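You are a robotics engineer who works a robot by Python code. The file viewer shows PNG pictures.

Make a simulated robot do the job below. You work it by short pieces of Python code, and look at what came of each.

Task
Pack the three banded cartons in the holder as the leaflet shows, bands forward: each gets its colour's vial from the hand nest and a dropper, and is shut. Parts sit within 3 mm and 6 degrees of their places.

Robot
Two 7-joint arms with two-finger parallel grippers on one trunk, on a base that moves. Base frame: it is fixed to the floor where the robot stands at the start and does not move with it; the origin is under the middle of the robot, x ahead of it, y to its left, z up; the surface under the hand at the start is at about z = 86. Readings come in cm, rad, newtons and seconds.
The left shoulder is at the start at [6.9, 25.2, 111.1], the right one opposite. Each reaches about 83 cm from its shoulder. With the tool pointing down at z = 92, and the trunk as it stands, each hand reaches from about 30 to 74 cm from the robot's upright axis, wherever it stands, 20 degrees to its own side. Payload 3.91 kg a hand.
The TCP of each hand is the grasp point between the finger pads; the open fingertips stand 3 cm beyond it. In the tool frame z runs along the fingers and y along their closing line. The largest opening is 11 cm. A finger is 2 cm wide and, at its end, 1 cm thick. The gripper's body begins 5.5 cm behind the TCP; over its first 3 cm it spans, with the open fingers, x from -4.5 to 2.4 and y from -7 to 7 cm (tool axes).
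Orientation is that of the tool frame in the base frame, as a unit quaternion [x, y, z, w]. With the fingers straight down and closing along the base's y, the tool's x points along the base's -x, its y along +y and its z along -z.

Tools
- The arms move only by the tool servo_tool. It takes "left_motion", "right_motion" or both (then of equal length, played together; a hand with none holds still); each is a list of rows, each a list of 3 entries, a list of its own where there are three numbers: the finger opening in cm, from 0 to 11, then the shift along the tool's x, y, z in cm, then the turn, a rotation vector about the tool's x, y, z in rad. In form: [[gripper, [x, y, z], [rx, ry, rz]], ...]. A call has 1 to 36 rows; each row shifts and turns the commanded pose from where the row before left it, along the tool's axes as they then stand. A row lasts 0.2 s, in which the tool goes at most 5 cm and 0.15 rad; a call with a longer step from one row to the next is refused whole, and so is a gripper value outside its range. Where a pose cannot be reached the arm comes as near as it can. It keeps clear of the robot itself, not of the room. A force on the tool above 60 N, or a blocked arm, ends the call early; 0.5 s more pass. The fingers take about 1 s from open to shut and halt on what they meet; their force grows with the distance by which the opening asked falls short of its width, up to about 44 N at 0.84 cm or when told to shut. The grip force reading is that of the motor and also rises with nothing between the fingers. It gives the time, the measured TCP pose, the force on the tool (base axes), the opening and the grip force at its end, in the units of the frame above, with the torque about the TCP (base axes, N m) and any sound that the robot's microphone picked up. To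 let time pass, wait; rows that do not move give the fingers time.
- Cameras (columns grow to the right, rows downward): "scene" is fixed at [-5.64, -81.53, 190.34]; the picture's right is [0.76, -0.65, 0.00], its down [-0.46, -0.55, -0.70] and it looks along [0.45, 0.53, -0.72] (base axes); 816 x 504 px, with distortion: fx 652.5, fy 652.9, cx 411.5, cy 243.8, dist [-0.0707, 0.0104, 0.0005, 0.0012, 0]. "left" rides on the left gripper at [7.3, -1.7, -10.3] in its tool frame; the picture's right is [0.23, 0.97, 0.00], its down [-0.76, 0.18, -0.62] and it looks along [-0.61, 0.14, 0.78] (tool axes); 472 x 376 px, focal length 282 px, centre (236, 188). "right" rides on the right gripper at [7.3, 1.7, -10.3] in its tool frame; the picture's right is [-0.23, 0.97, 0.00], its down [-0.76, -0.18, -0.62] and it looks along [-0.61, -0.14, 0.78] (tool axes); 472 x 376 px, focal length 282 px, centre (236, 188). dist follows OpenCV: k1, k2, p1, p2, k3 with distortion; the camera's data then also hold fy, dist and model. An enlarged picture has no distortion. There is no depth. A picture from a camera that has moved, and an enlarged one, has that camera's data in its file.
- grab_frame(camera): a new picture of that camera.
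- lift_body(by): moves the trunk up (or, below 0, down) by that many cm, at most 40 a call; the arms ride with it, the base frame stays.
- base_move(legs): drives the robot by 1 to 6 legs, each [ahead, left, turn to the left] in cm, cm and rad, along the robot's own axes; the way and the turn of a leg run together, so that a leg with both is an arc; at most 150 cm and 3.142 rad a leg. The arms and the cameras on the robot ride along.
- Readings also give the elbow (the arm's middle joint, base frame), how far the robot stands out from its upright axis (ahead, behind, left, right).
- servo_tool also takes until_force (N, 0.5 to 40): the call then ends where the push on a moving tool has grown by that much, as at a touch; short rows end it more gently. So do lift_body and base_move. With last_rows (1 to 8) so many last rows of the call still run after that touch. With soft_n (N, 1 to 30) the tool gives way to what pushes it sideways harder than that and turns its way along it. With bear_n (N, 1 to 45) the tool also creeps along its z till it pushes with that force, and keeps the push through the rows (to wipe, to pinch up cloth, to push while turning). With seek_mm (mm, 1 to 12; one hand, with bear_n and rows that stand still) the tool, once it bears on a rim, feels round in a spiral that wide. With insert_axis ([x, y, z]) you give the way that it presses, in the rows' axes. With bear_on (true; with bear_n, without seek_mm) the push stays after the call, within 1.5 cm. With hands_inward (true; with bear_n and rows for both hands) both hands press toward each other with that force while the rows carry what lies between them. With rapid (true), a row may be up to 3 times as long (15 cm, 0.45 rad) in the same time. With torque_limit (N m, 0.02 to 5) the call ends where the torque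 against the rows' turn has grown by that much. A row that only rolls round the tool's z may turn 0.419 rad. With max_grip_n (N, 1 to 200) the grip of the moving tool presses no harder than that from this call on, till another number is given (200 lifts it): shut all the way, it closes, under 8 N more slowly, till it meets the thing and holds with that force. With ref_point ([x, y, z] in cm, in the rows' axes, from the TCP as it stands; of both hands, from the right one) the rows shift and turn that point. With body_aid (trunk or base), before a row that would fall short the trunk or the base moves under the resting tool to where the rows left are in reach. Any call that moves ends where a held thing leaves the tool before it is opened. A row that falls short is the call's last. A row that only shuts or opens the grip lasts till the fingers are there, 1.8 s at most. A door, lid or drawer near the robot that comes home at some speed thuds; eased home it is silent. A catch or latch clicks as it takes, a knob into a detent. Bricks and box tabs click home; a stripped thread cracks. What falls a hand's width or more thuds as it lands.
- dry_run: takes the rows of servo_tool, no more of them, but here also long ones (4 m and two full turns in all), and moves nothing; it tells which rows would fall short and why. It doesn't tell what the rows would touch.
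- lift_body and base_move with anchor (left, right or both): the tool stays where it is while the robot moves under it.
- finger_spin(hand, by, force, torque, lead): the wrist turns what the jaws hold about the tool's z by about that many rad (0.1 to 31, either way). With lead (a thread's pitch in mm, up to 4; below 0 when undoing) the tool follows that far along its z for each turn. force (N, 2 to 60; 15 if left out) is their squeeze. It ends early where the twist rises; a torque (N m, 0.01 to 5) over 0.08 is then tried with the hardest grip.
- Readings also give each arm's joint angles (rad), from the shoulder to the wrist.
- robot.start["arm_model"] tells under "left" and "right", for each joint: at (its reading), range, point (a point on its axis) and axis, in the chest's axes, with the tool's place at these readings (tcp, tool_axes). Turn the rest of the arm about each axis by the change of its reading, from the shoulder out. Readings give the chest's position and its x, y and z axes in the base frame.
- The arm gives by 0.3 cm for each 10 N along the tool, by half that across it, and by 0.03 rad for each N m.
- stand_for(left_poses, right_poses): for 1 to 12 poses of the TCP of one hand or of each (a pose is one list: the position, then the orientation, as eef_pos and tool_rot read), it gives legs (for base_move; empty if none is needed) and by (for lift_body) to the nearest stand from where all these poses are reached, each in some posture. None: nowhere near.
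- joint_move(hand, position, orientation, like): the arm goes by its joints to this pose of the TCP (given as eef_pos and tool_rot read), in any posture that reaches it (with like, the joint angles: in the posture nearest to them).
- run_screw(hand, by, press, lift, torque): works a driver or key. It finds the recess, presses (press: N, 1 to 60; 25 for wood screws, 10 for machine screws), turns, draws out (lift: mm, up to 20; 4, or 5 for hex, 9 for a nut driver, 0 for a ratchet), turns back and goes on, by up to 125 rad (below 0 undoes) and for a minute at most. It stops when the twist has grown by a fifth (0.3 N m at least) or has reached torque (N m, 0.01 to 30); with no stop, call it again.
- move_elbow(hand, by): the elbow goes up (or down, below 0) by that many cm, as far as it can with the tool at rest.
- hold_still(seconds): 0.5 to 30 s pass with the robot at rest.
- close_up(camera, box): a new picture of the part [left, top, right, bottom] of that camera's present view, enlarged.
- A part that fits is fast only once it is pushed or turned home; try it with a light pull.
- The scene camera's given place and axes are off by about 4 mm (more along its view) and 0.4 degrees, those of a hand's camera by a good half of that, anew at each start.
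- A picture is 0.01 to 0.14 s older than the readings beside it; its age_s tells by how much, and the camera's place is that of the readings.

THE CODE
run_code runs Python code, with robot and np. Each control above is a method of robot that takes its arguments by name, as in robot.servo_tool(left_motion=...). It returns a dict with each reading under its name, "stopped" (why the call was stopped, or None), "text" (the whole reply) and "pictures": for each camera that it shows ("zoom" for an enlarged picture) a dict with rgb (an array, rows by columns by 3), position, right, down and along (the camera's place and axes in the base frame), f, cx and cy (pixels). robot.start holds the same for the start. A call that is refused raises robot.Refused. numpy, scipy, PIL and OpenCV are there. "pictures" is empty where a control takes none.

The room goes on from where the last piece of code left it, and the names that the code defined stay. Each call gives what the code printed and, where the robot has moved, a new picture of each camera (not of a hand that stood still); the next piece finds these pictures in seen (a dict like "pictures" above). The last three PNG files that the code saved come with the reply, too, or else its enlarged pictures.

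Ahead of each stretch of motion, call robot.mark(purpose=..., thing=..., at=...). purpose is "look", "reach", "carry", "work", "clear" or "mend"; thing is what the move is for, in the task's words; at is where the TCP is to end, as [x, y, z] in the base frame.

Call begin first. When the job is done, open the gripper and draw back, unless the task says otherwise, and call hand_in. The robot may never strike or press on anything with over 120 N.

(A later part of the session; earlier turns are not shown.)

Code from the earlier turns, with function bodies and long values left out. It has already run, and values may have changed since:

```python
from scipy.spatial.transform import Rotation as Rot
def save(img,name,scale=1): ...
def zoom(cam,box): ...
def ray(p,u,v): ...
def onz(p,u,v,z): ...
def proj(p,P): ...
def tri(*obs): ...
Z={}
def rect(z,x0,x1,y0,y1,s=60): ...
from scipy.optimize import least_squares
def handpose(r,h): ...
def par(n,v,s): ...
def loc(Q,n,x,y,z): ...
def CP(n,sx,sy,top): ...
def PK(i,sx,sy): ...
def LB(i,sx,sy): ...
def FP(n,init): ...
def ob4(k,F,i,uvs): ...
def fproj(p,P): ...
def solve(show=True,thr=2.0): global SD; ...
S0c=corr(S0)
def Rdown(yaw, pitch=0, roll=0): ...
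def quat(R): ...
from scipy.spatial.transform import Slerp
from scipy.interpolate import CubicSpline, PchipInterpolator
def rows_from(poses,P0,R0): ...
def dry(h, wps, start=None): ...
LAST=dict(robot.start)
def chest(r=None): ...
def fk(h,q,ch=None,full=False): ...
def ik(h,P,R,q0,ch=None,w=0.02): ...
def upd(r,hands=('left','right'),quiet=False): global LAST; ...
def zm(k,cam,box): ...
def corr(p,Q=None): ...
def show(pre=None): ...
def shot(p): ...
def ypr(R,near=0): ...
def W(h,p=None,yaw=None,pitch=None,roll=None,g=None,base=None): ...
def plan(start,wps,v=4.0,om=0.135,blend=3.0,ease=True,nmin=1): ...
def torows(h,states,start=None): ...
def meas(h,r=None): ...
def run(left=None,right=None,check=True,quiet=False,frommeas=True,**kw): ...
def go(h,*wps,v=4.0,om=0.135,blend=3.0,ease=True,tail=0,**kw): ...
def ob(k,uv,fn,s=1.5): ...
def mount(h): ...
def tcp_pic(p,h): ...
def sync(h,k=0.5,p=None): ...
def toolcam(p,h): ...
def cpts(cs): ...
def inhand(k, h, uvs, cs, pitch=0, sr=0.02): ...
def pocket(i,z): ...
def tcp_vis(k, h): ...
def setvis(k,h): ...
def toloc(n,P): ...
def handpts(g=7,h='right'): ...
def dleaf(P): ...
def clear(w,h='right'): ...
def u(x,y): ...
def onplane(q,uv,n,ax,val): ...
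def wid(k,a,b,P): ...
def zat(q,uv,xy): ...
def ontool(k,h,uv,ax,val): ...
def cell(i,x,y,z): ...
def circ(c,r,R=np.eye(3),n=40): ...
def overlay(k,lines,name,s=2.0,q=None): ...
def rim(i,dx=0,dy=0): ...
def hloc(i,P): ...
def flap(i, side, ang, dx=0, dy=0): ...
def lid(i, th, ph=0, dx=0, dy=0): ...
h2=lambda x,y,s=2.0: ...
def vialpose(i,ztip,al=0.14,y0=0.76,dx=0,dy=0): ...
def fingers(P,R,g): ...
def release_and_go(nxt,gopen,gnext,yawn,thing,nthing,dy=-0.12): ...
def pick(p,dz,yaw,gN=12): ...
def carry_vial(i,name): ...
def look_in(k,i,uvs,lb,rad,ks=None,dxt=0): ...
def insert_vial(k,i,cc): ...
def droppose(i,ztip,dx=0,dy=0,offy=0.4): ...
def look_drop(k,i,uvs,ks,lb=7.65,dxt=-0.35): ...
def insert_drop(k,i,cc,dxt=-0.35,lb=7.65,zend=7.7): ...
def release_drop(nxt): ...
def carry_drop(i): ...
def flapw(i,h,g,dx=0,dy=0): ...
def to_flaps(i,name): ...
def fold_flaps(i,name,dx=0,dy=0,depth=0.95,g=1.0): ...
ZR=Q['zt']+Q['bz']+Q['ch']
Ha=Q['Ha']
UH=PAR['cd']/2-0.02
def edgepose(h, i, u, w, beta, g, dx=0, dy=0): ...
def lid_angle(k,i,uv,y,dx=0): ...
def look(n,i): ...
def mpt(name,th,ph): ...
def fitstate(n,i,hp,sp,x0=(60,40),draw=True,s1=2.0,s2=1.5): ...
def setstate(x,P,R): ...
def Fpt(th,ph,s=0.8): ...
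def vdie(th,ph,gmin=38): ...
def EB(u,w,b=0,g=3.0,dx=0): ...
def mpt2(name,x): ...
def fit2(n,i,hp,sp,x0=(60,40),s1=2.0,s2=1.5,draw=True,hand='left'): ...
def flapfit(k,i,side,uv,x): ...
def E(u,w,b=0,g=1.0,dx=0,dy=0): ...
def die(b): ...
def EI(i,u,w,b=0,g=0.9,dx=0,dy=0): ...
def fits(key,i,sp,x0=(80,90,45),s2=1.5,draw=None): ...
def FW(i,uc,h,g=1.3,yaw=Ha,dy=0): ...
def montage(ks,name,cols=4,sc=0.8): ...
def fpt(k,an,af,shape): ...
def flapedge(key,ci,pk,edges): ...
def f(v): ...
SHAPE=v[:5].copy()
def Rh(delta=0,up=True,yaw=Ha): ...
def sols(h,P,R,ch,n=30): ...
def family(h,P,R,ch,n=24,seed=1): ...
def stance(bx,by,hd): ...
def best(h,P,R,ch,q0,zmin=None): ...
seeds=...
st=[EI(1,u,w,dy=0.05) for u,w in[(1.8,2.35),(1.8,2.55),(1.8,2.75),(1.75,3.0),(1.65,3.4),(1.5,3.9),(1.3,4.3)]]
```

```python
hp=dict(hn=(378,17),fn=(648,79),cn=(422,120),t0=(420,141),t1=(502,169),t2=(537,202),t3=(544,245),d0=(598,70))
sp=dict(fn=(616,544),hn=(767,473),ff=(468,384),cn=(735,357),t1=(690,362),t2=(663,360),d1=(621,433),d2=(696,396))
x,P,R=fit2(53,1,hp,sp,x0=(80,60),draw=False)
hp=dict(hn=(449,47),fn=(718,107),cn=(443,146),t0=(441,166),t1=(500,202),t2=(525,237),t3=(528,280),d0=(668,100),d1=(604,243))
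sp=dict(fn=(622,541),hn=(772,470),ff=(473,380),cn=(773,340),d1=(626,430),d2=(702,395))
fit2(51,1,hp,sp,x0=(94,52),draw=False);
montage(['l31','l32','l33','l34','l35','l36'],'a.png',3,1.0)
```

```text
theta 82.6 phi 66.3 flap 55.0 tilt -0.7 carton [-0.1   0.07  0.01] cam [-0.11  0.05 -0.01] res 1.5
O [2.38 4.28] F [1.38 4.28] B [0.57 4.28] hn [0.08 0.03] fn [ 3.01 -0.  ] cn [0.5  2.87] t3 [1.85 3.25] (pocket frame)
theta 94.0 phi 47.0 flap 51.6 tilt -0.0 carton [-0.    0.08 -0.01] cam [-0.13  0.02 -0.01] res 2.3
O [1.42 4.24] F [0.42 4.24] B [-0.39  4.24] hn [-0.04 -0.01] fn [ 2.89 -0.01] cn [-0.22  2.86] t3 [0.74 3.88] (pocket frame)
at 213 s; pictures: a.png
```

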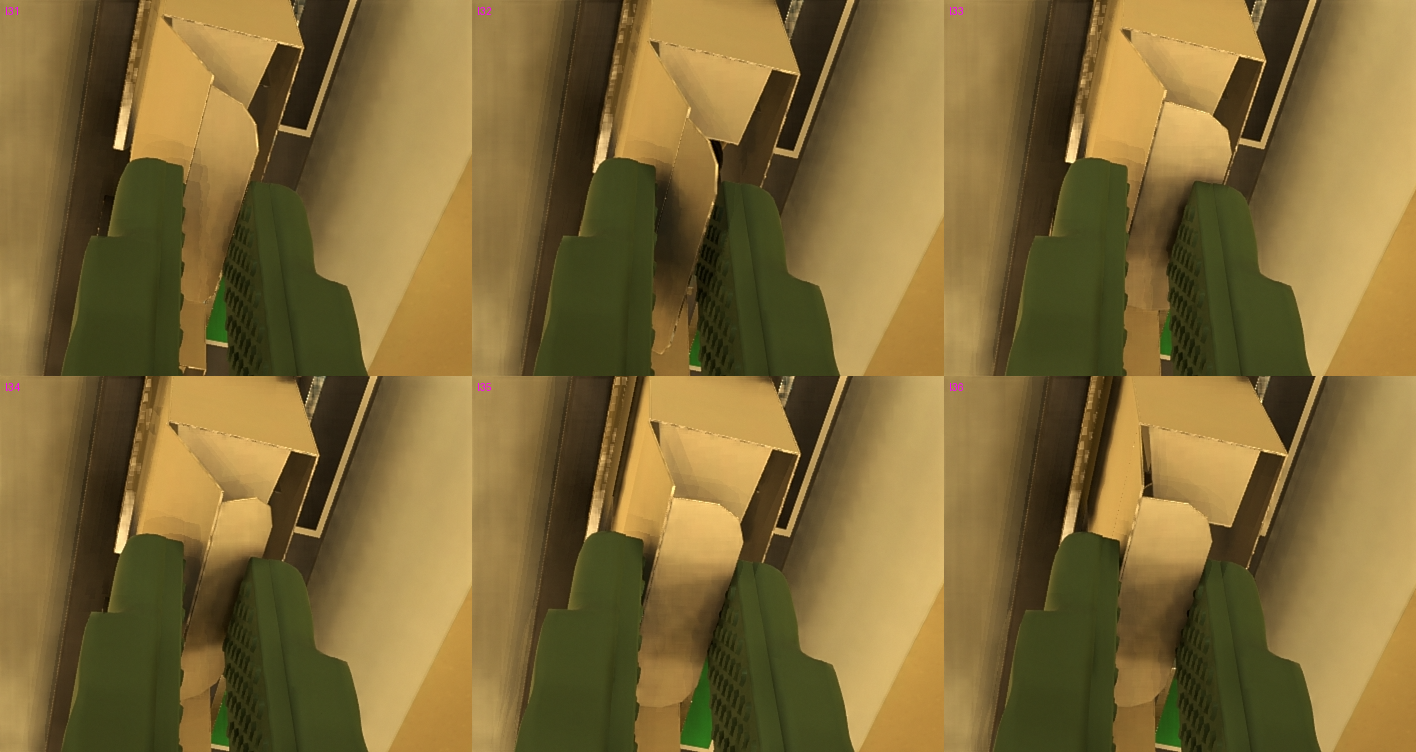

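```python
def mpt3(k,x):
    if k[0] in 'de' and k[1].isdigit(): return fpt(k,x[9],x[9],SHAPE)
    return mpt(k,x[0],x[1])
def tf3(i,x,p):
    p=Rot.from_rotvec([x[11],x[8],x[10]]).apply(p);return cell(i,p[0]+x[2],p[1]+x[3],ZR+p[2]+x[4])
def fit3(i,views,x0=(70,90,50),draw=None,quiet=False):
    # views: {key:(scale,picks)}; hand-camera keys get their own small shift
    keys=list(views);Q={k:corr(Z[k]) for k in keys};hk=[k for k in keys if k[0] in 'lr']
    def cam(k,x):
        q=dict(Q[k])
        if k in hk: j=12+3*hk.index(k);q['position']=q['position']+x[j:j+3]
        return q
    def f(x):
        r=[]
        for k in keys:
            s_,pk=views[k];q=cam(k,x)
            r+=[(fproj(q,tf3(i,x,mpt3(n_,x)))-h2(*uv,s_))/((1.0 if k in hk else 1.3)*(2 if n_[0] in 'tu' else 1)) for n_,uv in pk.items()]
        return np.r_[np.concatenate(r),x[2]/.5,x[3]/.3,(x[4]-abs(x[8])*1.4-abs(x[11])*2.3)/.04,x[12:]/.09,(x[8]-x[2]/7)/0.015,(x[11]+x[3]/7)/0.02,(x[9]-np.radians(x0[2]))/1,x[10]/0.02,(x[:2]-np.radians(x0[:2]))/2]
    xx=np.zeros(12+3*len(hk));xx[[0,1,9]]=np.radians(x0)
    s=least_squares(f,xx);x=s.x
    print('theta %.1f phi %.1f flap %.1f tilt %.1f side %.1f yaw %.1f'%tuple(np.degrees(x[[0,1,9,8,11,10]])),'carton',x[2:5].round(2),'cams',x[12:].round(2),'res',np.abs(s.fun).max().round(1))
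    for nm in('hn','fn','cn','t3'):
        p=hloc(i,tf3(i,x,mpt3(nm,x)));print(nm,np.array([UH-p[0],p[2]-ZR]).round(2),end=' ')
    print()
    out={}
    for j,k in enumerate(hk):
        h='left' if k[0]=='l' else 'right';P,R=tcp_vis(k,h);out[h]=(P+x[12+3*j:15+3*j],R)
    if draw:
        seq=lambda names:np.array([tf3(i,x,mpt3(k,x)) for k in names.split()])
        L=[(seq('hn fn ff hf hn'),(0,255,255)),(seq('hn cn t0 t1 t2 t3 u3 u2 u1 u0 t0 cf hf'),(0,255,0)),(seq('d0 d1 d2 d3'),(255,255,255)),(seq('e0 e1 e2 e3'),(255,255,255))]
        for h,(P,R) in out.items(): L+=[(ff,(255,0,255)) for ff in fingers(P,R,LAST[h+'_gripper_width'])]
        for k,nm in zip(keys,'abc'): overlay(k,L,nm+'.png',views[k][0],cam(k,x))
    return x,out
hp=dict(hn=(262,40),fn=(563,117),cn=(374,168),t0=(374,190),t1=(441,183),t2=(466,198),t3=(468,241),d0=(511,105),hf=(182,458))
sp=dict(fn=(645,523),hn=(797,464),ff=(497,361),cn=(728,371),t1=(699,408),t2=(678,418),d1=(655,418))
x,out=fit3(1,{'l52':(2,hp),'sc52':(1.5,sp)},(66,110,53),draw=True)
P,R=out['left']
for nm,y in(('F',.39),('B',-.39),('Bo',-1.39)):
    p=hloc(1,P+R@[0,y,3]);print(nm,np.round([UH-p[0],p[2]-ZR,p[1]],2))
```

```text
theta 63.7 phi 109.4 flap 57.6 tilt 3.8 side 0.0 yaw -0.5 carton [0.48 0.05 0.09] cams [-0.17  0.06  0.02] res 2.3
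hn [-0.48 -0.01] fn [2.45 0.18] cn [0.64 2.64] t3 [1.67 1.71] 
F [1.96 2.39 0.16]
B [1.18 2.39 0.16]
Bo [0.18 2.4  0.17]
at 213 s; pictures: a.png, b.png
```

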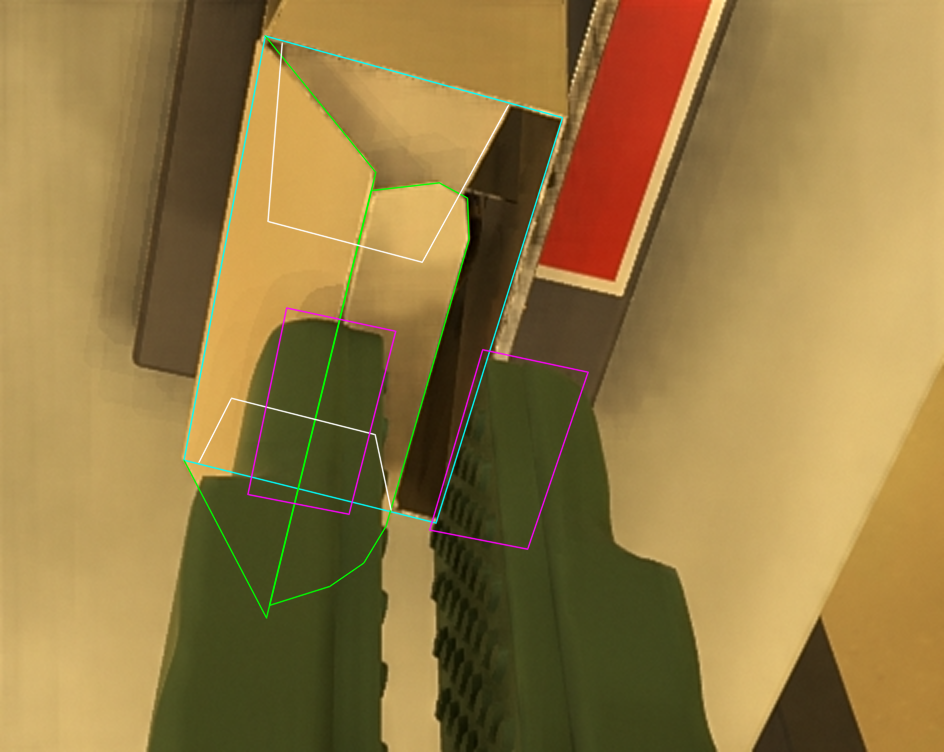

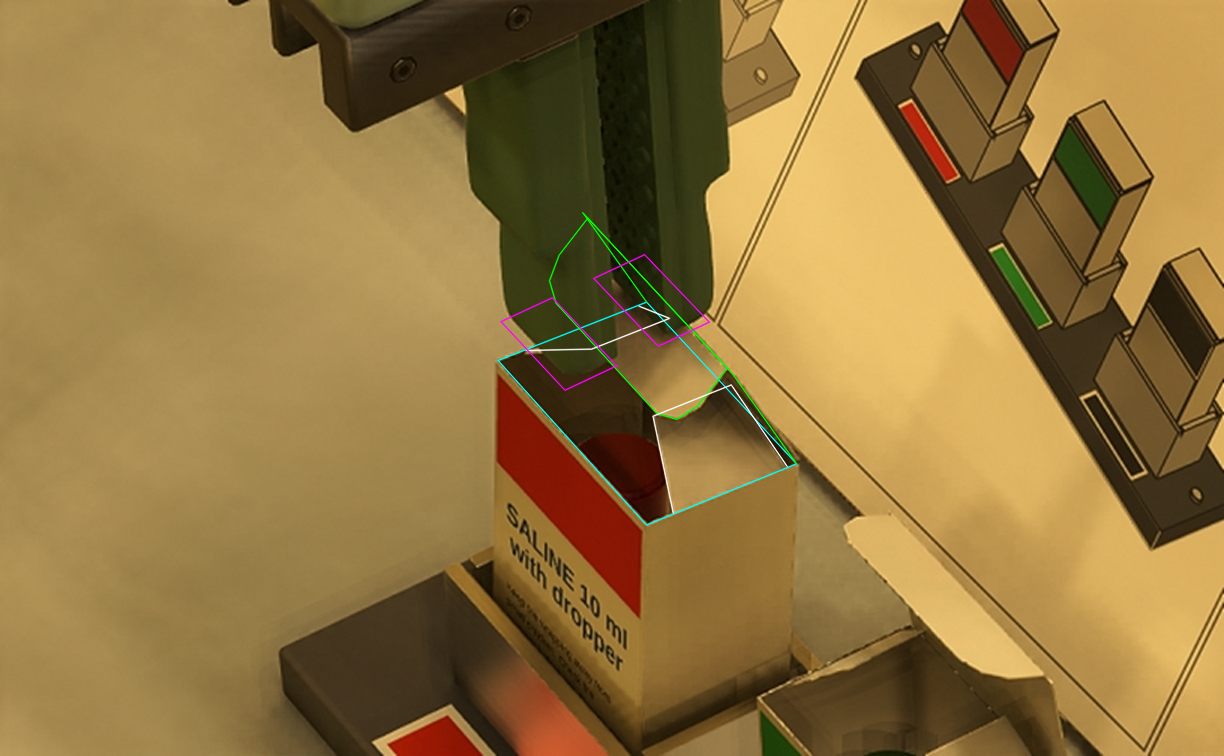

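```python
robot.mark(purpose='mend',thing='side flaps of the cartons (stance for holding them flat)',at=LAST['left_eef_pos'])
r=robot.base_move(legs=[[-10.5,2.0,-0.16]],anchor='left');upd(r);print(r['robot x, y, heading'],r['chest position'],r['chest axes'],r['stands out'])
cp,cR=chest();qR=np.array(r['right_joint angles']);qL=np.array(r['left_joint angles'])
look(54,1);save(Z['l54']['rgb'],'a.png',2);save(Z['sc54']['rgb'],'b.png',1.5)
```

```text
stopped: None t 216.1
left [ 51.49   0.74 101.9 ] yaw/pitch/roll [1.476, -0.004, -0.004] F [-0.7, 0.9, 0.4] M [0.01, -0.02, 0.01] g 0.81 0.1 q [2.368, 0.496, -1.714, 1.527, -1.314, 1.578, -0.492]
right [ 36.84 -46.14 104.92] yaw/pitch/roll [-1.822, 0.002, -0.001] F [1.8, -0.7, -0.5] M [0.0, 0.0, 0.02] g 1.97 0.0 q [2.484, 1.08, -1.717, 1.815, -1.33, 1.735, -0.738]
[-4.88, -4.23, -0.155] [-0.04, -5.06, 112.25] [[0.8655, -0.1378, -0.4816], [0.1573, 0.9876, 0.0], [0.4756, -0.0758, 0.8764]] [60.8, 29.9, 45.5, 60.2]
left pic-cmd [0.218, 0.091, -0.033, -0.001, -0.002, -0.004] read-cmd [0.206, 0.105, -0.021, -0.003, -0.004, -0.004]
O [2.03 4.26 0.16] F [1.03 4.27 0.15] B [0.22 4.27 0.15]
at 216 s; pictures: scene, right, a.png, b.png
```

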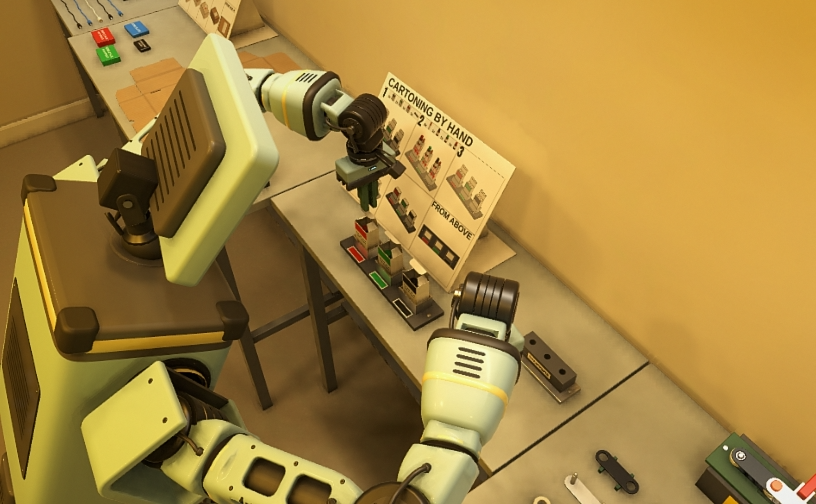

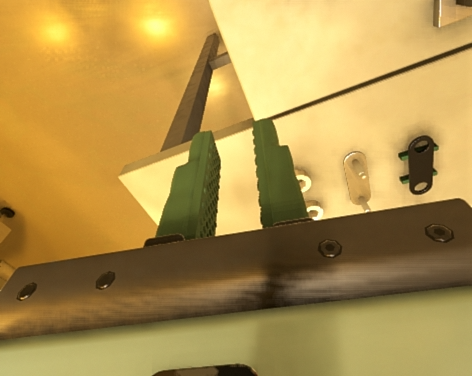

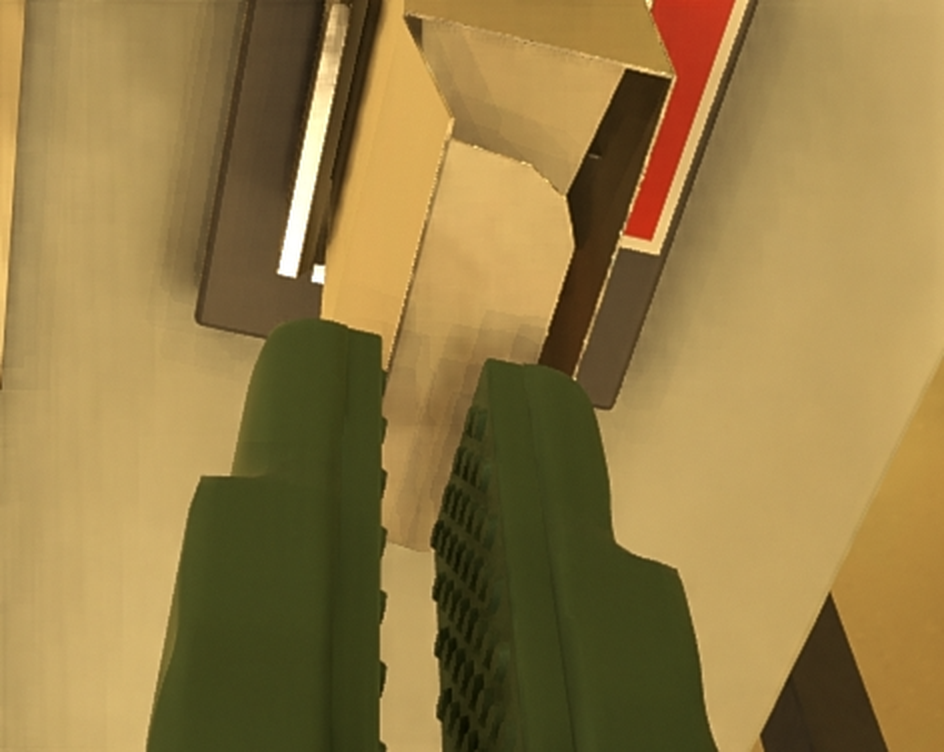

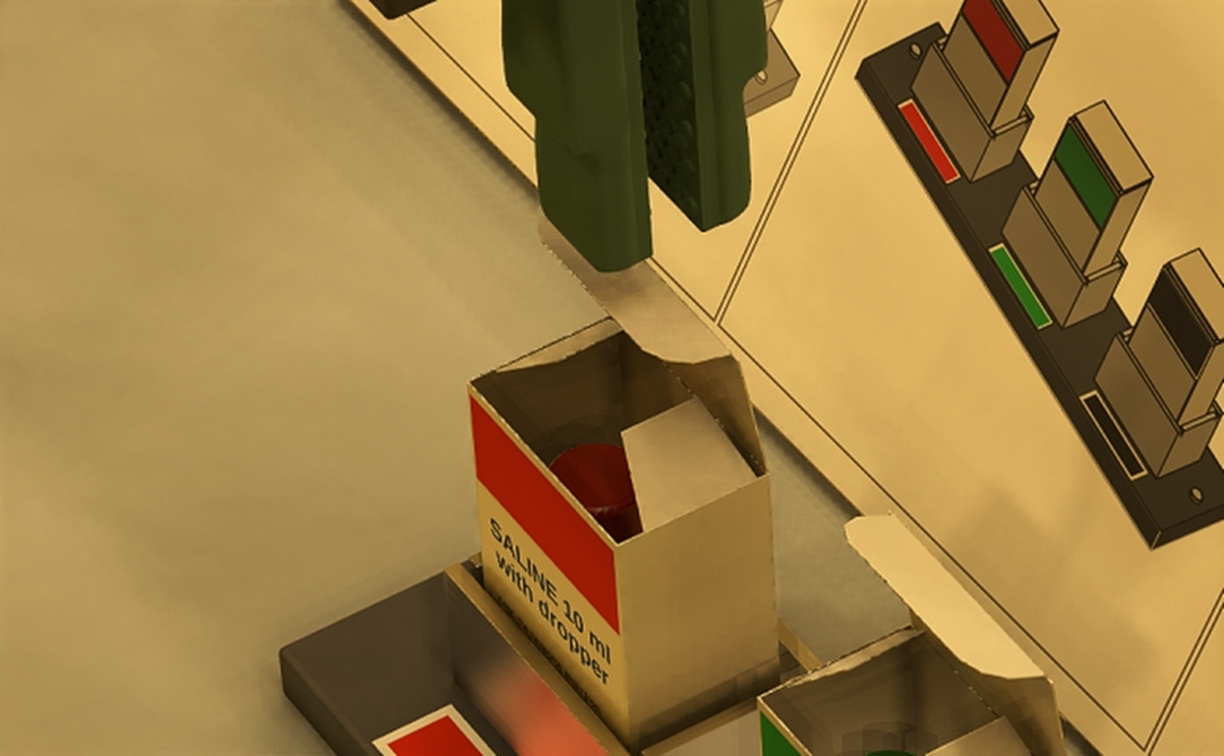

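```python
DEL=np.radians(4);RH=Rh(DEL,True)
def RP(i,u0,w0,dy=0):
    # right TCP when the fingertips' lower corner is at (u0,w0)
    return cell(i,UH-u0,dy,ZR+w0)+RH@[1,0,-3]
tgt=RP(0,8.0,4.0);print(tgt)
for nm,q0 in seeds.items():
    q1,e,m,el=best('right',tgt,RH,(cp,cR),q0,101);print(nm,q1.round(2),round(e,2),round(m,2),el.round(0))
    for t in np.linspace(0,1,9):
        p,R_,pts,_=fk('right',qR+(q1-qR)*t,None,True)
        print('   tip',(p+R_@[0,0,3]).round(0),'cam',(p+R_@[7.3,1.7,-10.3]).round(0),'wrist',pts[5].round(0),'elbow',pts[3].round(0))
P0,R0=handpose(LAST,'right')
print(robot.dry_run(right_motion=rows_from([(1.5,tgt,RH)],P0,R0))['text'])
```

```text
[40.43 -7.46 99.83]
flip [ 1.35  0.09 -1.39  2.16 -0.63 -1.8  -2.  ] 0.0 0.2 [ 23. -34.  90.]
   tip [ 37. -46. 102.] cam [ 40. -40. 115.] wrist [ 37. -46. 124.] elbow [ 10. -60. 118.]
   tip [ 42. -33.  99.] cam [ 41. -30. 114.] wrist [ 39. -40. 119.] elbow [ 14. -59. 117.]
   tip [ 44. -19.  99.] cam [ 41. -23. 113.] wrist [ 40. -34. 115.] elbow [ 18. -56. 114.]
   tip [ 44.  -8. 102.] cam [ 39. -17. 113.] wrist [ 39. -28. 110.] elbow [ 22. -54. 111.]
   tip [ 44.  -2. 106.] cam [ 37. -13. 113.] wrist [ 37. -22. 106.] elbow [ 24. -51. 107.]
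   tip [ 45.   0. 110.] cam [ 35. -11. 113.] wrist [ 34. -17. 103.] elbow [ 25. -47. 102.]
   tip [ 46.  -1. 110.] cam [ 34. -10. 112.] wrist [ 30. -13. 101.] elbow [ 26. -43.  98.]
   tip [ 46.  -4. 106.] cam [ 32.  -9. 110.] wrist [ 26.  -9. 101.] elbow [ 25. -39.  94.]
   tip [ 43.  -8. 100.] cam [ 31.  -8. 108.] wrist [ 22.  -6. 101.] elbow [ 23. -34.  90.]
q5+ [ 1.34  0.09 -1.39  2.16  2.51  1.8   1.13] 0.0 0.21 [ 23. -34.  89.]
   tip [ 37. -46. 102.] cam [ 40. -40. 115.] wrist [ 37. -46. 124.] elbow [ 10. -60. 118.]
   tip [ 30. -34. 101.] cam [ 39. -31. 112.] wrist [ 39. -40. 119.] elbow [ 14. -59. 117.]
   tip [ 22. -25. 105.] cam [ 36. -24. 110.] wrist [ 40. -34. 114.] elbow [ 18. -56. 114.]
   tip [ 18. -21. 113.] cam [ 33. -18. 110.] wrist [ 39. -28. 110.] elbow [ 22. -54. 111.]
   tip [ 20. -21. 121.] cam [ 29. -15. 110.] wrist [ 37. -22. 106.] elbow [ 24. -50. 107.]
   tip [ 28. -22. 124.] cam [ 28. -12. 112.] wrist [ 33. -17. 103.] elbow [ 25. -47. 102.]
   tip [ 37. -21. 120.] cam [ 28. -11. 112.] wrist [ 30. -13. 101.] elbow [ 25. -43.  98.]
   tip [ 44. -16. 111.] cam [ 29. -10. 111.] wrist [ 26.  -9. 101.] elbow [ 25. -39.  93.]
   tip [ 43.  -8. 100.] cam [ 31.  -8. 108.] wrist [ 22.  -6. 101.] elbow [ 23. -34.  89.]
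high [ 2.58 -0.25 -2.23  2.16 -2.57  1.85  2.56] 0.01 0.15 [ 28. -24. 125.]
   tip [ 37. -46. 102.] cam [ 40. -40. 115.] wrist [ 37. -46. 124.] elbow [ 10. -60. 118.]
   tip [ 39. -44. 101.] cam [ 44. -35. 113.] wrist [ 39. -39. 122.] elbow [ 15. -58. 120.]
   tip [ 42. -40. 101.] cam [ 46. -31. 112.] wrist [ 39. -31. 120.] elbow [ 18. -54. 122.]
   tip [ 44. -37. 101.] cam [ 47. -26. 112.] wrist [ 38. -24. 118.] elbow [ 22. -50. 123.]
   tip [ 46. -32. 101.] cam [ 46. -21. 112.] wrist [ 36. -18. 115.] elbow [ 24. -45. 124.]
   tip [ 47. -27. 101.] cam [ 44. -17. 112.] wrist [ 33. -13. 112.] elbow [ 26. -40. 125.]
   tip [ 47. -21. 101.] cam [ 40. -13. 112.] wrist [ 29. -10. 108.] elbow [ 28. -35. 125.]
   tip [ 46. -14. 101.] cam [ 35. -10. 110.] wrist [ 26.  -7. 105.] elbow [ 28. -30. 126.]
   tip [ 43.  -8. 100.] cam [ 31.  -8. 108.] wrist [ 22.  -6. 101.] elbow [ 28. -24. 125.]
every row is in reach
at 216 s; pictures: scene
```

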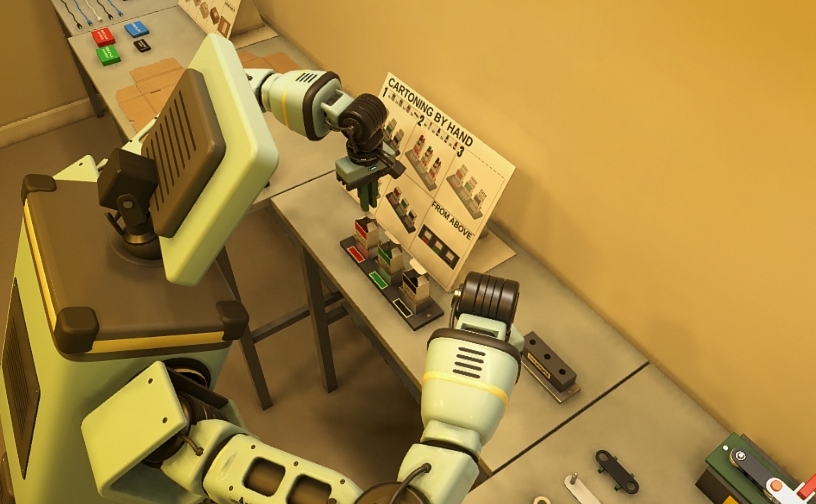

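```python
def LO(i,u,w,b=0,dy=0):
    # left pose with the front finger's outer tip edge at (u,w)
    br=np.radians(b);s_=EI(i,u-np.cos(br),w+np.sin(br),b,0.81,0,dy);return s_[:3],Rdown(*s_[3:6])
PL,RL=handpose(LAST,'left')
rr=[RP(0,9,5),RP(1,6,2),RP(1,1.4,1.2),RP(1,1.4,0.1),RP(1,2.0,0.1),RP(1,4.2,0.8),RP(1,2.6,0.1),RP(1,6,1),RP(0,6,1.5),RP(0,1.4,0.1),RP(0,2.6,0.1),RP(0,6,1),RP(-1,6,1.5),RP(-1,1.4,0.1),RP(-1,2.6,0.1),RP(-1,6,1)]
ll=[LO(1,0,4.3),LO(1,-0.5,2.3),LO(1,0,2.2),LO(1,0.3,2.2),LO(1,1.5,1.65),LO(1,1.8,1.3),LO(1,2.0,1.0),LO(1,3.1,0,3),LO(0,-0.5,4),LO(0,1.5,1.65),LO(0,2.0,1.0),LO(0,3.1,0,3),LO(-1,-0.5,4),LO(-1,1.5,1.65),LO(-1,2,1),LO(-1,3.1,0,3)]
print(robot.dry_run(right_motion=rows_from([(1.5,p,RH) for p in rr],P0,R0),left_motion=rows_from([(0.9,*p) for p in ll],PL,RL))['text'])
for i_,u0,w0 in((1,6,2),(1,1.4,.1),(0,1.4,.1),(0,6,1),(-1,1.4,.1),(-1,6,1)):
    q1,e,m,el=best('right',RP(i_,u0,w0),RH,(cp,cR),seeds['high']);print(i_,u0,q1.round(2),round(e,2),round(m,2),el.round(0))
```

```text
right hand would fall short: row 2, 3, 4, 5, 6, 7, 8 (row 2: the arm would meet the robot's body; short by 2.3 cm and 0.0 rad; another posture of the arm reaches the last pose; with body_aid the robot looks for a place from which the rows are in reach)
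1 6 [ 2.34 -0.35 -2.11  1.81 -2.69  1.84  2.29] 0.01 0.05 [ 29. -21. 118.]
1 1.4 [ 2.3  -0.35 -2.18  1.67 -2.73  1.71  2.29] 0.01 0.05 [ 30. -21. 117.]
0 1.4 [ 2.46 -0.23 -2.35  1.94 -2.71  1.7   2.52] 0.01 0.15 [ 29. -25. 121.]
0 6 [ 2.49 -0.25 -2.29  2.07 -2.65  1.83  2.55] 0.01 0.15 [ 29. -24. 122.]
-1 1.4 [ 2.55 -0.09 -2.52  2.14 -2.82  1.69  2.67] 0.02 0.04 [ 29. -30. 124.]
-1 6 [ 2.58 -0.13 -2.48  2.28 -2.75  1.82  2.72] 0.02 0.08 [ 28. -29. 125.]
at 216 s; pictures: scene
```

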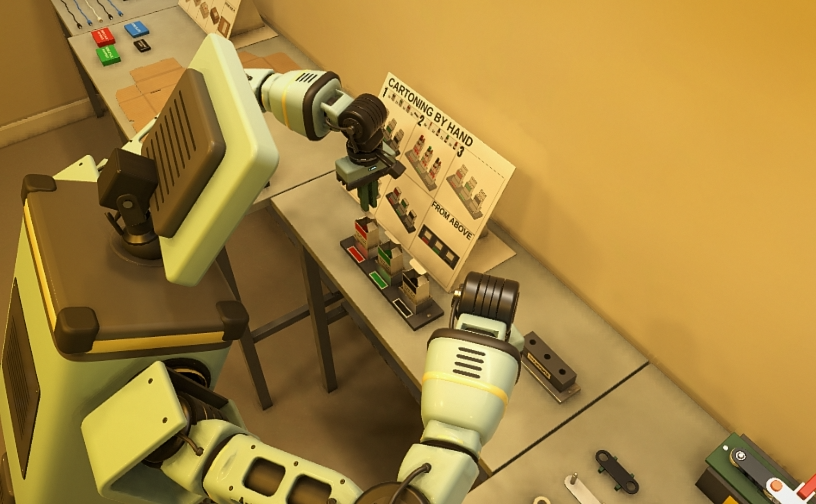

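```python
ps=[list(RP(i_,u0,w0))+quat(RH) for i_ in(1,0,-1) for u0,w0 in((1.4,0.05),(1.4,1.3),(4.2,0.8),(6,2))]
print(robot.stand_for(right_poses=ps)['text'])
for i_,u0,w0 in((1,1.4,.1),(1,6,2)):
    print(robot.dry_run(right_motion=rows_from([(1.5,RP(0,9,5),RH),(1.5,RP(i_,u0,w0),RH)],P0,R0))['text'])
for i_,u0,w0 in((1,7,3),(1,1.4,.1),(0,1.4,.1),(0,6,1),(-1,1.4,.1),(-1,6,1)):
    q1,e,m,el=best('right',RP(i_,u0,w0),RH,(cp,cR),seeds['flip'],100);print(i_,u0,q1.round(2),round(e,2),round(m,2),el.round(0))
for tg_ in(RP(0,8,6),RP(-1,9,7),RP(1,9,4)):
    q1,e,m,el=best('right',tg_,RH,(cp,cR),seeds['flip'],103);print(tg_,q1.round(2),round(e,2),round(m,2))
    for t in np.linspace(0,1,9):
        p,R_,pts,_=fk('right',qR+(q1-qR)*t,None,True)
        print('   tip',(p+R_@[0,0,3]).round(0),'cam',(p+R_@[7.3,1.7,-10.3]).round(0),'body',[(p+R_@[x_,y_,-5.5]).round(0).tolist() for x_ in(-4.5,) for y_ in(-7,7)],'elbow',pts[3].round(0))
```

```text
legs: []
by: 0.0
right hand would fall short: row 2 (row 2: the arm would meet the robot's body; short by 2.0 cm and 0.0 rad; another posture of the arm reaches the last pose; with body_aid the robot looks for a place from which the rows are in reach)
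right hand would fall short: row 2 (row 2: the arm would meet the robot's body; short by 2.3 cm and 0.0 rad; another posture of the arm reaches the last pose; with body_aid the robot looks for a place from which the rows are in reach)
1 7 [ 1.41 -0.15 -1.46  1.84 -0.62 -1.79 -1.91] 0.0 0.22 [ 24. -26.  91.]
1 1.4 [ 1.65 -0.11 -1.64  1.67 -0.35 -1.73 -1.58] 0.0 0.28 [ 28. -28.  98.]
0 1.4 [ 1.67  0.16 -1.65  1.94 -0.36 -1.73 -1.58] 0.0 0.27 [ 28. -37.  98.]
0 6 [ 1.46  0.14 -1.52  2.07 -0.54 -1.79 -1.81] 0.0 0.22 [ 25. -36.  92.]
-1 1.4 [ 1.7   0.44 -1.68  2.14 -0.36 -1.66 -1.53] 0.0 0.34 [ 25. -46. 100.]
-1 6 [ 1.56  0.43 -1.59  2.29 -0.46 -1.76 -1.69] 0.0 0.23 [ 23. -46.  96.]
[ 40.43  -7.46 101.83] [ 1.36  0.07 -1.34  2.18 -0.61 -1.82 -2.07] 0.0 0.19
   tip [ 37. -46. 102.] cam [ 40. -40. 115.] body [[29.0, -49.0, 110.0], [43.0, -52.0, 110.0]] elbow [ 10. -60. 118.]
   tip [ 42. -33.  99.] cam [ 41. -30. 114.] body [[35.0, -40.0, 104.0], [48.0, -39.0, 107.0]] elbow [ 14. -59. 117.]
   tip [ 44. -19.  99.] cam [ 40. -22. 114.] body [[38.0, -29.0, 100.0], [50.0, -27.0, 106.0]] elbow [ 18. -56. 114.]
   tip [ 44.  -8. 103.] cam [ 38. -17. 114.] body [[39.0, -17.0, 99.0], [50.0, -17.0, 107.0]] elbow [ 22. -53. 111.]
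   tip [ 44.  -1. 108.] cam [ 36. -13. 114.] body [[38.0, -8.0, 100.0], [49.0, -12.0, 108.0]] elbow [ 24. -50. 107.]
   tip [ 44.   1. 112.] cam [ 34. -11. 114.] body [[38.0, -2.0, 102.0], [47.0, -10.0, 109.0]] elbow [ 26. -46. 103.]
   tip [ 46.  -1. 112.] cam [ 33.  -9. 113.] body [[39.0, 1.0, 103.0], [45.0, -11.0, 106.0]] elbow [ 26. -42.  98.]
   tip [ 46.  -4. 109.] cam [ 32.  -9. 112.] body [[38.0, 1.0, 102.0], [41.0, -13.0, 102.0]] elbow [ 25. -38.  94.]
   tip [ 43.  -8. 102.] cam [ 31.  -8. 110.] body [[35.0, 0.0, 98.0], [34.0, -14.0, 98.0]] elbow [ 23. -34.  90.]
[ 38.61 -16.34 102.83] [ 1.39  0.35 -1.31  2.43 -0.5  -1.83 -2.03] 0.01 0.08
   tip [ 37. -46. 102.] cam [ 40. -40. 115.] body [[29.0, -49.0, 110.0], [43.0, -52.0, 110.0]] elbow [ 10. -60. 118.]
   tip [ 41. -33.  99.] cam [ 40. -31. 114.] body [[34.0, -40.0, 104.0], [47.0, -40.0, 107.0]] elbow [ 13. -59. 117.]
   tip [ 42. -20. 100.] cam [ 39. -24. 115.] body [[36.0, -30.0, 101.0], [49.0, -28.0, 106.0]] elbow [ 17. -58. 114.]
   tip [ 42. -10. 104.] cam [ 36. -19. 115.] body [[36.0, -19.0, 100.0], [48.0, -20.0, 108.0]] elbow [ 19. -56. 111.]
   tip [ 41.  -5. 110.] cam [ 34. -17. 116.] body [[36.0, -11.0, 101.0], [46.0, -16.0, 110.0]] elbow [ 21. -54. 108.]
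   tip [ 42.  -5. 114.] cam [ 32. -16. 116.] body [[36.0, -7.0, 104.0], [45.0, -16.0, 110.0]] elbow [ 23. -51. 104.]
   tip [ 44.  -8. 114.] cam [ 31. -16. 115.] body [[36.0, -6.0, 105.0], [43.0, -18.0, 108.0]] elbow [ 23. -49. 100.]
   tip [ 44. -12. 110.] cam [ 30. -16. 113.] body [[36.0, -7.0, 103.0], [39.0, -20.0, 103.0]] elbow [ 23. -46.  96.]
   tip [ 42. -17. 103.] cam [ 29. -17. 111.] body [[33.0, -9.0, 99.0], [32.0, -23.0, 99.0]] elbow [ 22. -43.  92.]
[40.25  1.59 99.83] [ 1.35 -0.17 -1.44  1.9  -0.69 -1.81 -1.99] 0.0 0.19
   tip [ 37. -46. 102.] cam [ 40. -40. 115.] body [[29.0, -49.0, 110.0], [43.0, -52.0, 110.0]] elbow [ 10. -60. 118.]
   tip [ 43. -32.  99.] cam [ 42. -30. 114.] body [[35.0, -40.0, 104.0], [49.0, -39.0, 106.0]] elbow [ 15. -58. 117.]
   tip [ 46. -18.  98.] cam [ 42. -21. 113.] body [[39.0, -28.0, 99.0], [52.0, -26.0, 105.0]] elbow [ 20. -55. 114.]
   tip [ 47.  -6. 101.] cam [ 41. -14. 112.] body [[41.0, -16.0, 97.0], [52.0, -16.0, 105.0]] elbow [ 24. -51. 111.]
   tip [ 46.   2. 105.] cam [ 39.  -9. 112.] body [[41.0, -5.0, 97.0], [51.0, -9.0, 105.0]] elbow [ 26. -47. 106.]
   tip [ 47.   6. 108.] cam [ 37.  -6. 111.] body [[40.0, 3.0, 99.0], [50.0, -6.0, 105.0]] elbow [ 28. -42. 102.]
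   tip [ 48.   6. 109.] cam [ 35.  -3. 110.] body [[40.0, 7.0, 100.0], [47.0, -5.0, 103.0]] elbow [ 27. -37.  97.]
   tip [ 47.   4. 105.] cam [ 33.  -1. 109.] body [[39.0, 9.0, 99.0], [42.0, -5.0, 99.0]] elbow [ 26. -31.  93.]
   tip [ 43.   1. 100.] cam [ 30.   1. 108.] body [[35.0, 9.0, 96.0], [34.0, -5.0, 96.0]] elbow [ 23. -25.  90.]
at 216 s; pictures: scene
```

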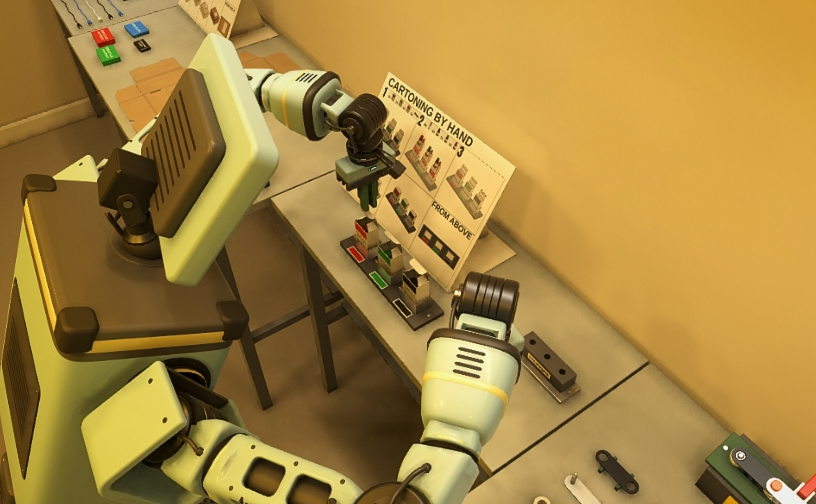

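```python
tg_=RP(-1,8.7,7.0,dy=0.5)
q1,e,m,el=best('right',tg_,RH,(cp,cR),seeds['flip'],103);print(q1.round(2),e,m,el)
robot.mark(purpose='reach',thing='side flaps of the red carton',at=tg_.tolist())
r=robot.joint_move(hand='right',position=tg_.tolist(),orientation=quat(RH),like=q1.tolist());upd(r,('left',))
print(r['right_eef_pos'],r['right_tool_rot'],r['right_joint angles'],r['right_elbow'],r['right_ft_force'],r['chest position'])
```

```text
[ 1.4   0.33 -1.31  2.42 -0.5  -1.83 -2.03] 0.006312211342928886 0.09771400332430158 [ 21.92 -42.33  91.68]
stopped: None t 222.3
left [ 51.49   0.71 101.9 ] yaw/pitch/roll [1.476, -0.004, -0.004] F [0.3, 0.1, 0.0] M [0.0, 0.02, 0.01] g 0.81 0.1 q [2.36, 0.496, -1.71, 1.527, -1.319, 1.578, -0.49]
[38.83, -15.97, 102.87] [0.729, -0.033, 0.683, 0.028] [1.953, 0.356, -1.768, 2.416, -0.148, -2.0, -1.457] [27.65, -44.25, 107.14] [-0.1, -1.2, 0.0] [-0.1, -5.11, 112.44]
at 222 s; pictures: scene, right
```

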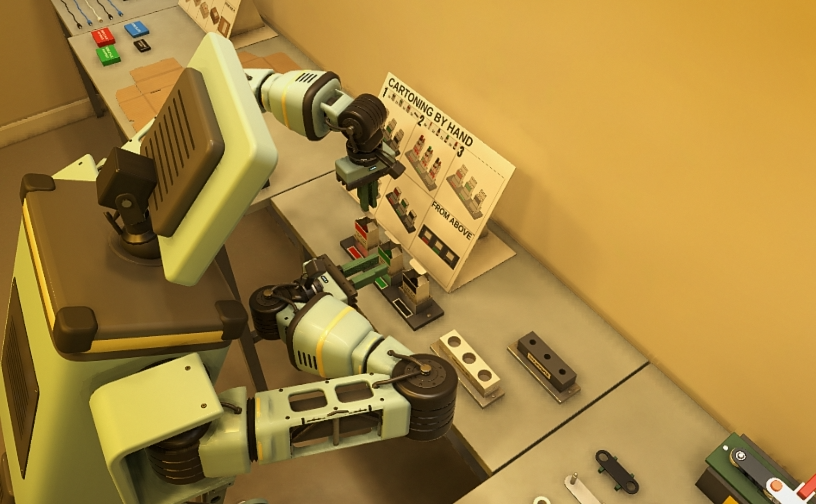

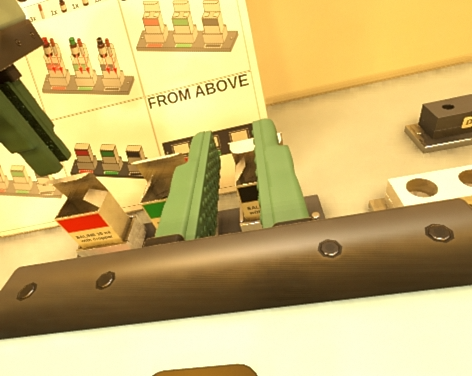

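```python
CP2={'left':handpose(LAST,'left'),'right':handpose(LAST,'right')};G2={'left':0.9,'right':2.0}
def run2(left=None,right=None,check=True,**kw):
    S={h:list(s) for h,s in(('left',left),('right',right)) if s is not None}
    n=max(len(s) for s in S.values())
    for h in S: S[h]+=[S[h][-1]]*(n-len(S[h]))
    args={h+'_motion':rows_from([(G2[h],p,R_) for p,R_ in S[h]],*CP2[h]) for h in S}
    if check:
        t=robot.dry_run(**args)['text']
        if 'fall short' in t: print(t);raise RuntimeError('out of reach')
    r=robot.servo_tool(**args,**kw);globals()['LAST']=r
    print('stopped:',r['stopped'],'t',r['time_s'],'rows',n,[l for l in r['text'].split('\n') if l.startswith('heard') or 'short' in l])
    for h in S:
        P_,R_=handpose(r,h);CP2[h]=S[h][-1]
        print(h,'read-cmd',(P_-CP2[h][0]).round(2),Rot.from_matrix(R_@CP2[h][1].T).as_rotvec().round(3),'F',r.get(h+'_mean force',r[h+'_ft_force']),'g',r[h+'_gripper_width'],'q',r[h+'_joint angles'])
        if r['stopped']: CP2[h]=(P_,R_)
    return r
def spl(p0,wps,n,ease=True):
    # smooth path through waypoints, n rows, even speed with soft ends
    pts=np.array([p0]+list(wps));d=np.r_[0,np.cumsum(np.linalg.norm(np.diff(pts,axis=0),axis=1)+1e-6)]
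    f=PchipInterpolator(d,pts,axis=0);w=np.ones(n)
    if ease and n>=4: w[0]=.5;w[-1]=.3;w[-2]=.7
    return [f(t) for t in np.cumsum(w)/w.sum()*d[-1]]
def withR(ps,R0_,R1_):
    n=len(ps);s=Slerp([0,1],Rot.from_matrix([R0_,R1_]));return [(p,s(min(1,(k+1)/max(1,n-2))).as_matrix()) for k,p in enumerate(ps)]
print(robot.dry_run(right_motion=rows_from([(2,p,RH) for p in rr],*CP2['right']),left_motion=rows_from([(0.9,*p) for p in ll],*CP2['left']))['text'])
```

```text
every row is in reach
at 222 s; pictures: scene
```

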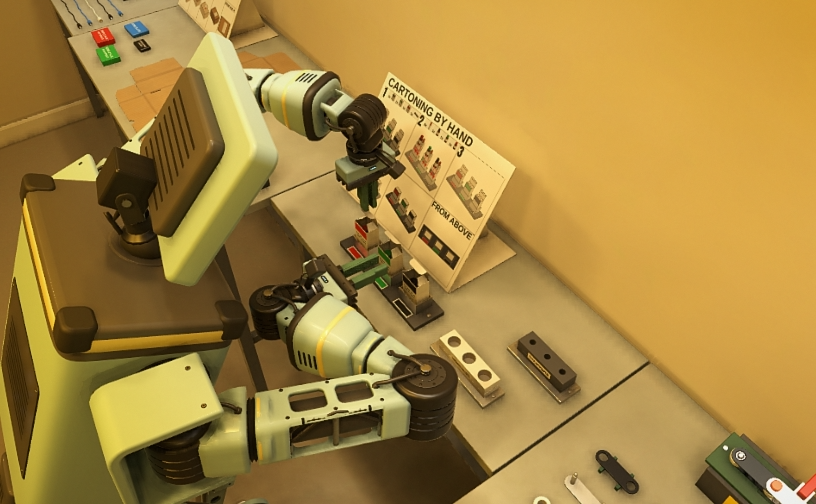

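```python
RV=Rdown(Ha+np.pi/2)
n=10
sR=withR(spl(CP2['right'][0],[RP(0,7.5,4.0),RP(1,6,1.8,dy=-1.0),RP(1,3.7,1.25)],n),CP2['right'][1],RH)
sL=withR(spl(CP2['left'][0],[LO(1,0.2,4.0)[0],LO(1,-0.35,3.1)[0],LO(1,-0.3,2.3)[0]],n),CP2['left'][1],RV)
robot.mark(purpose='reach',thing='side flaps and lid of the red carton',at=sR[-1][0].tolist())
r=run2(left=sL,right=sR)
def look2(n,i):
    zm('l%d'%n,'left',[170,70,330,200]);zm('r%d'%n,'right',[150,50,320,186])
    c=proj(S0c,[cell(i,0,0,ZR+1)])[0];zm('sc%d'%n,'scene',[c[0]-30,c[1]-30,c[0]+30,c[1]+30])
    save(Z['l%d'%n]['rgb'],'a.png',2);save(Z['r%d'%n]['rgb'],'b.png',2);save(Z['sc%d'%n]['rgb'],'c.png',1.5)
    for h in('left','right'):
        P_,R_=tcp_vis(h[0]+str(n),h);print(h,'pic',tips(h,i,P_,R_),end=' ')
    print()
def tips(h,i,P_,R_):
    p=hloc(i,P_+R_@([0,LAST['left_gripper_width']/2+1,3] if h=='left' else [-1,0,3]));return np.round([UH-p[0],p[2]-ZR,p[1]],2)
look2(55,1)
```

```text
stopped: None t 224.8 rows 10 []
left read-cmd [-0.    0.04 -0.06] [ 0.    0.01 -0.  ] F [0.4, -0.2, -0.5] g 0.81 q [2.318, 0.45, -1.723, 1.415, -1.344, 1.567, -0.559]
right read-cmd [ 0.06 -0.05 -0.11] [-0.01  0.   -0.01] F [0.5, 0.4, 0.0] g 1.97 q [1.761, -0.136, -1.726, 1.735, -0.237, -1.838, -1.497]
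left pic [-0.32  2.23 -0.01] right pic [ 3.58  1.03 -0.1 ]
at 225 s; pictures: scene, right, left, a.png, b.png, c.png
```

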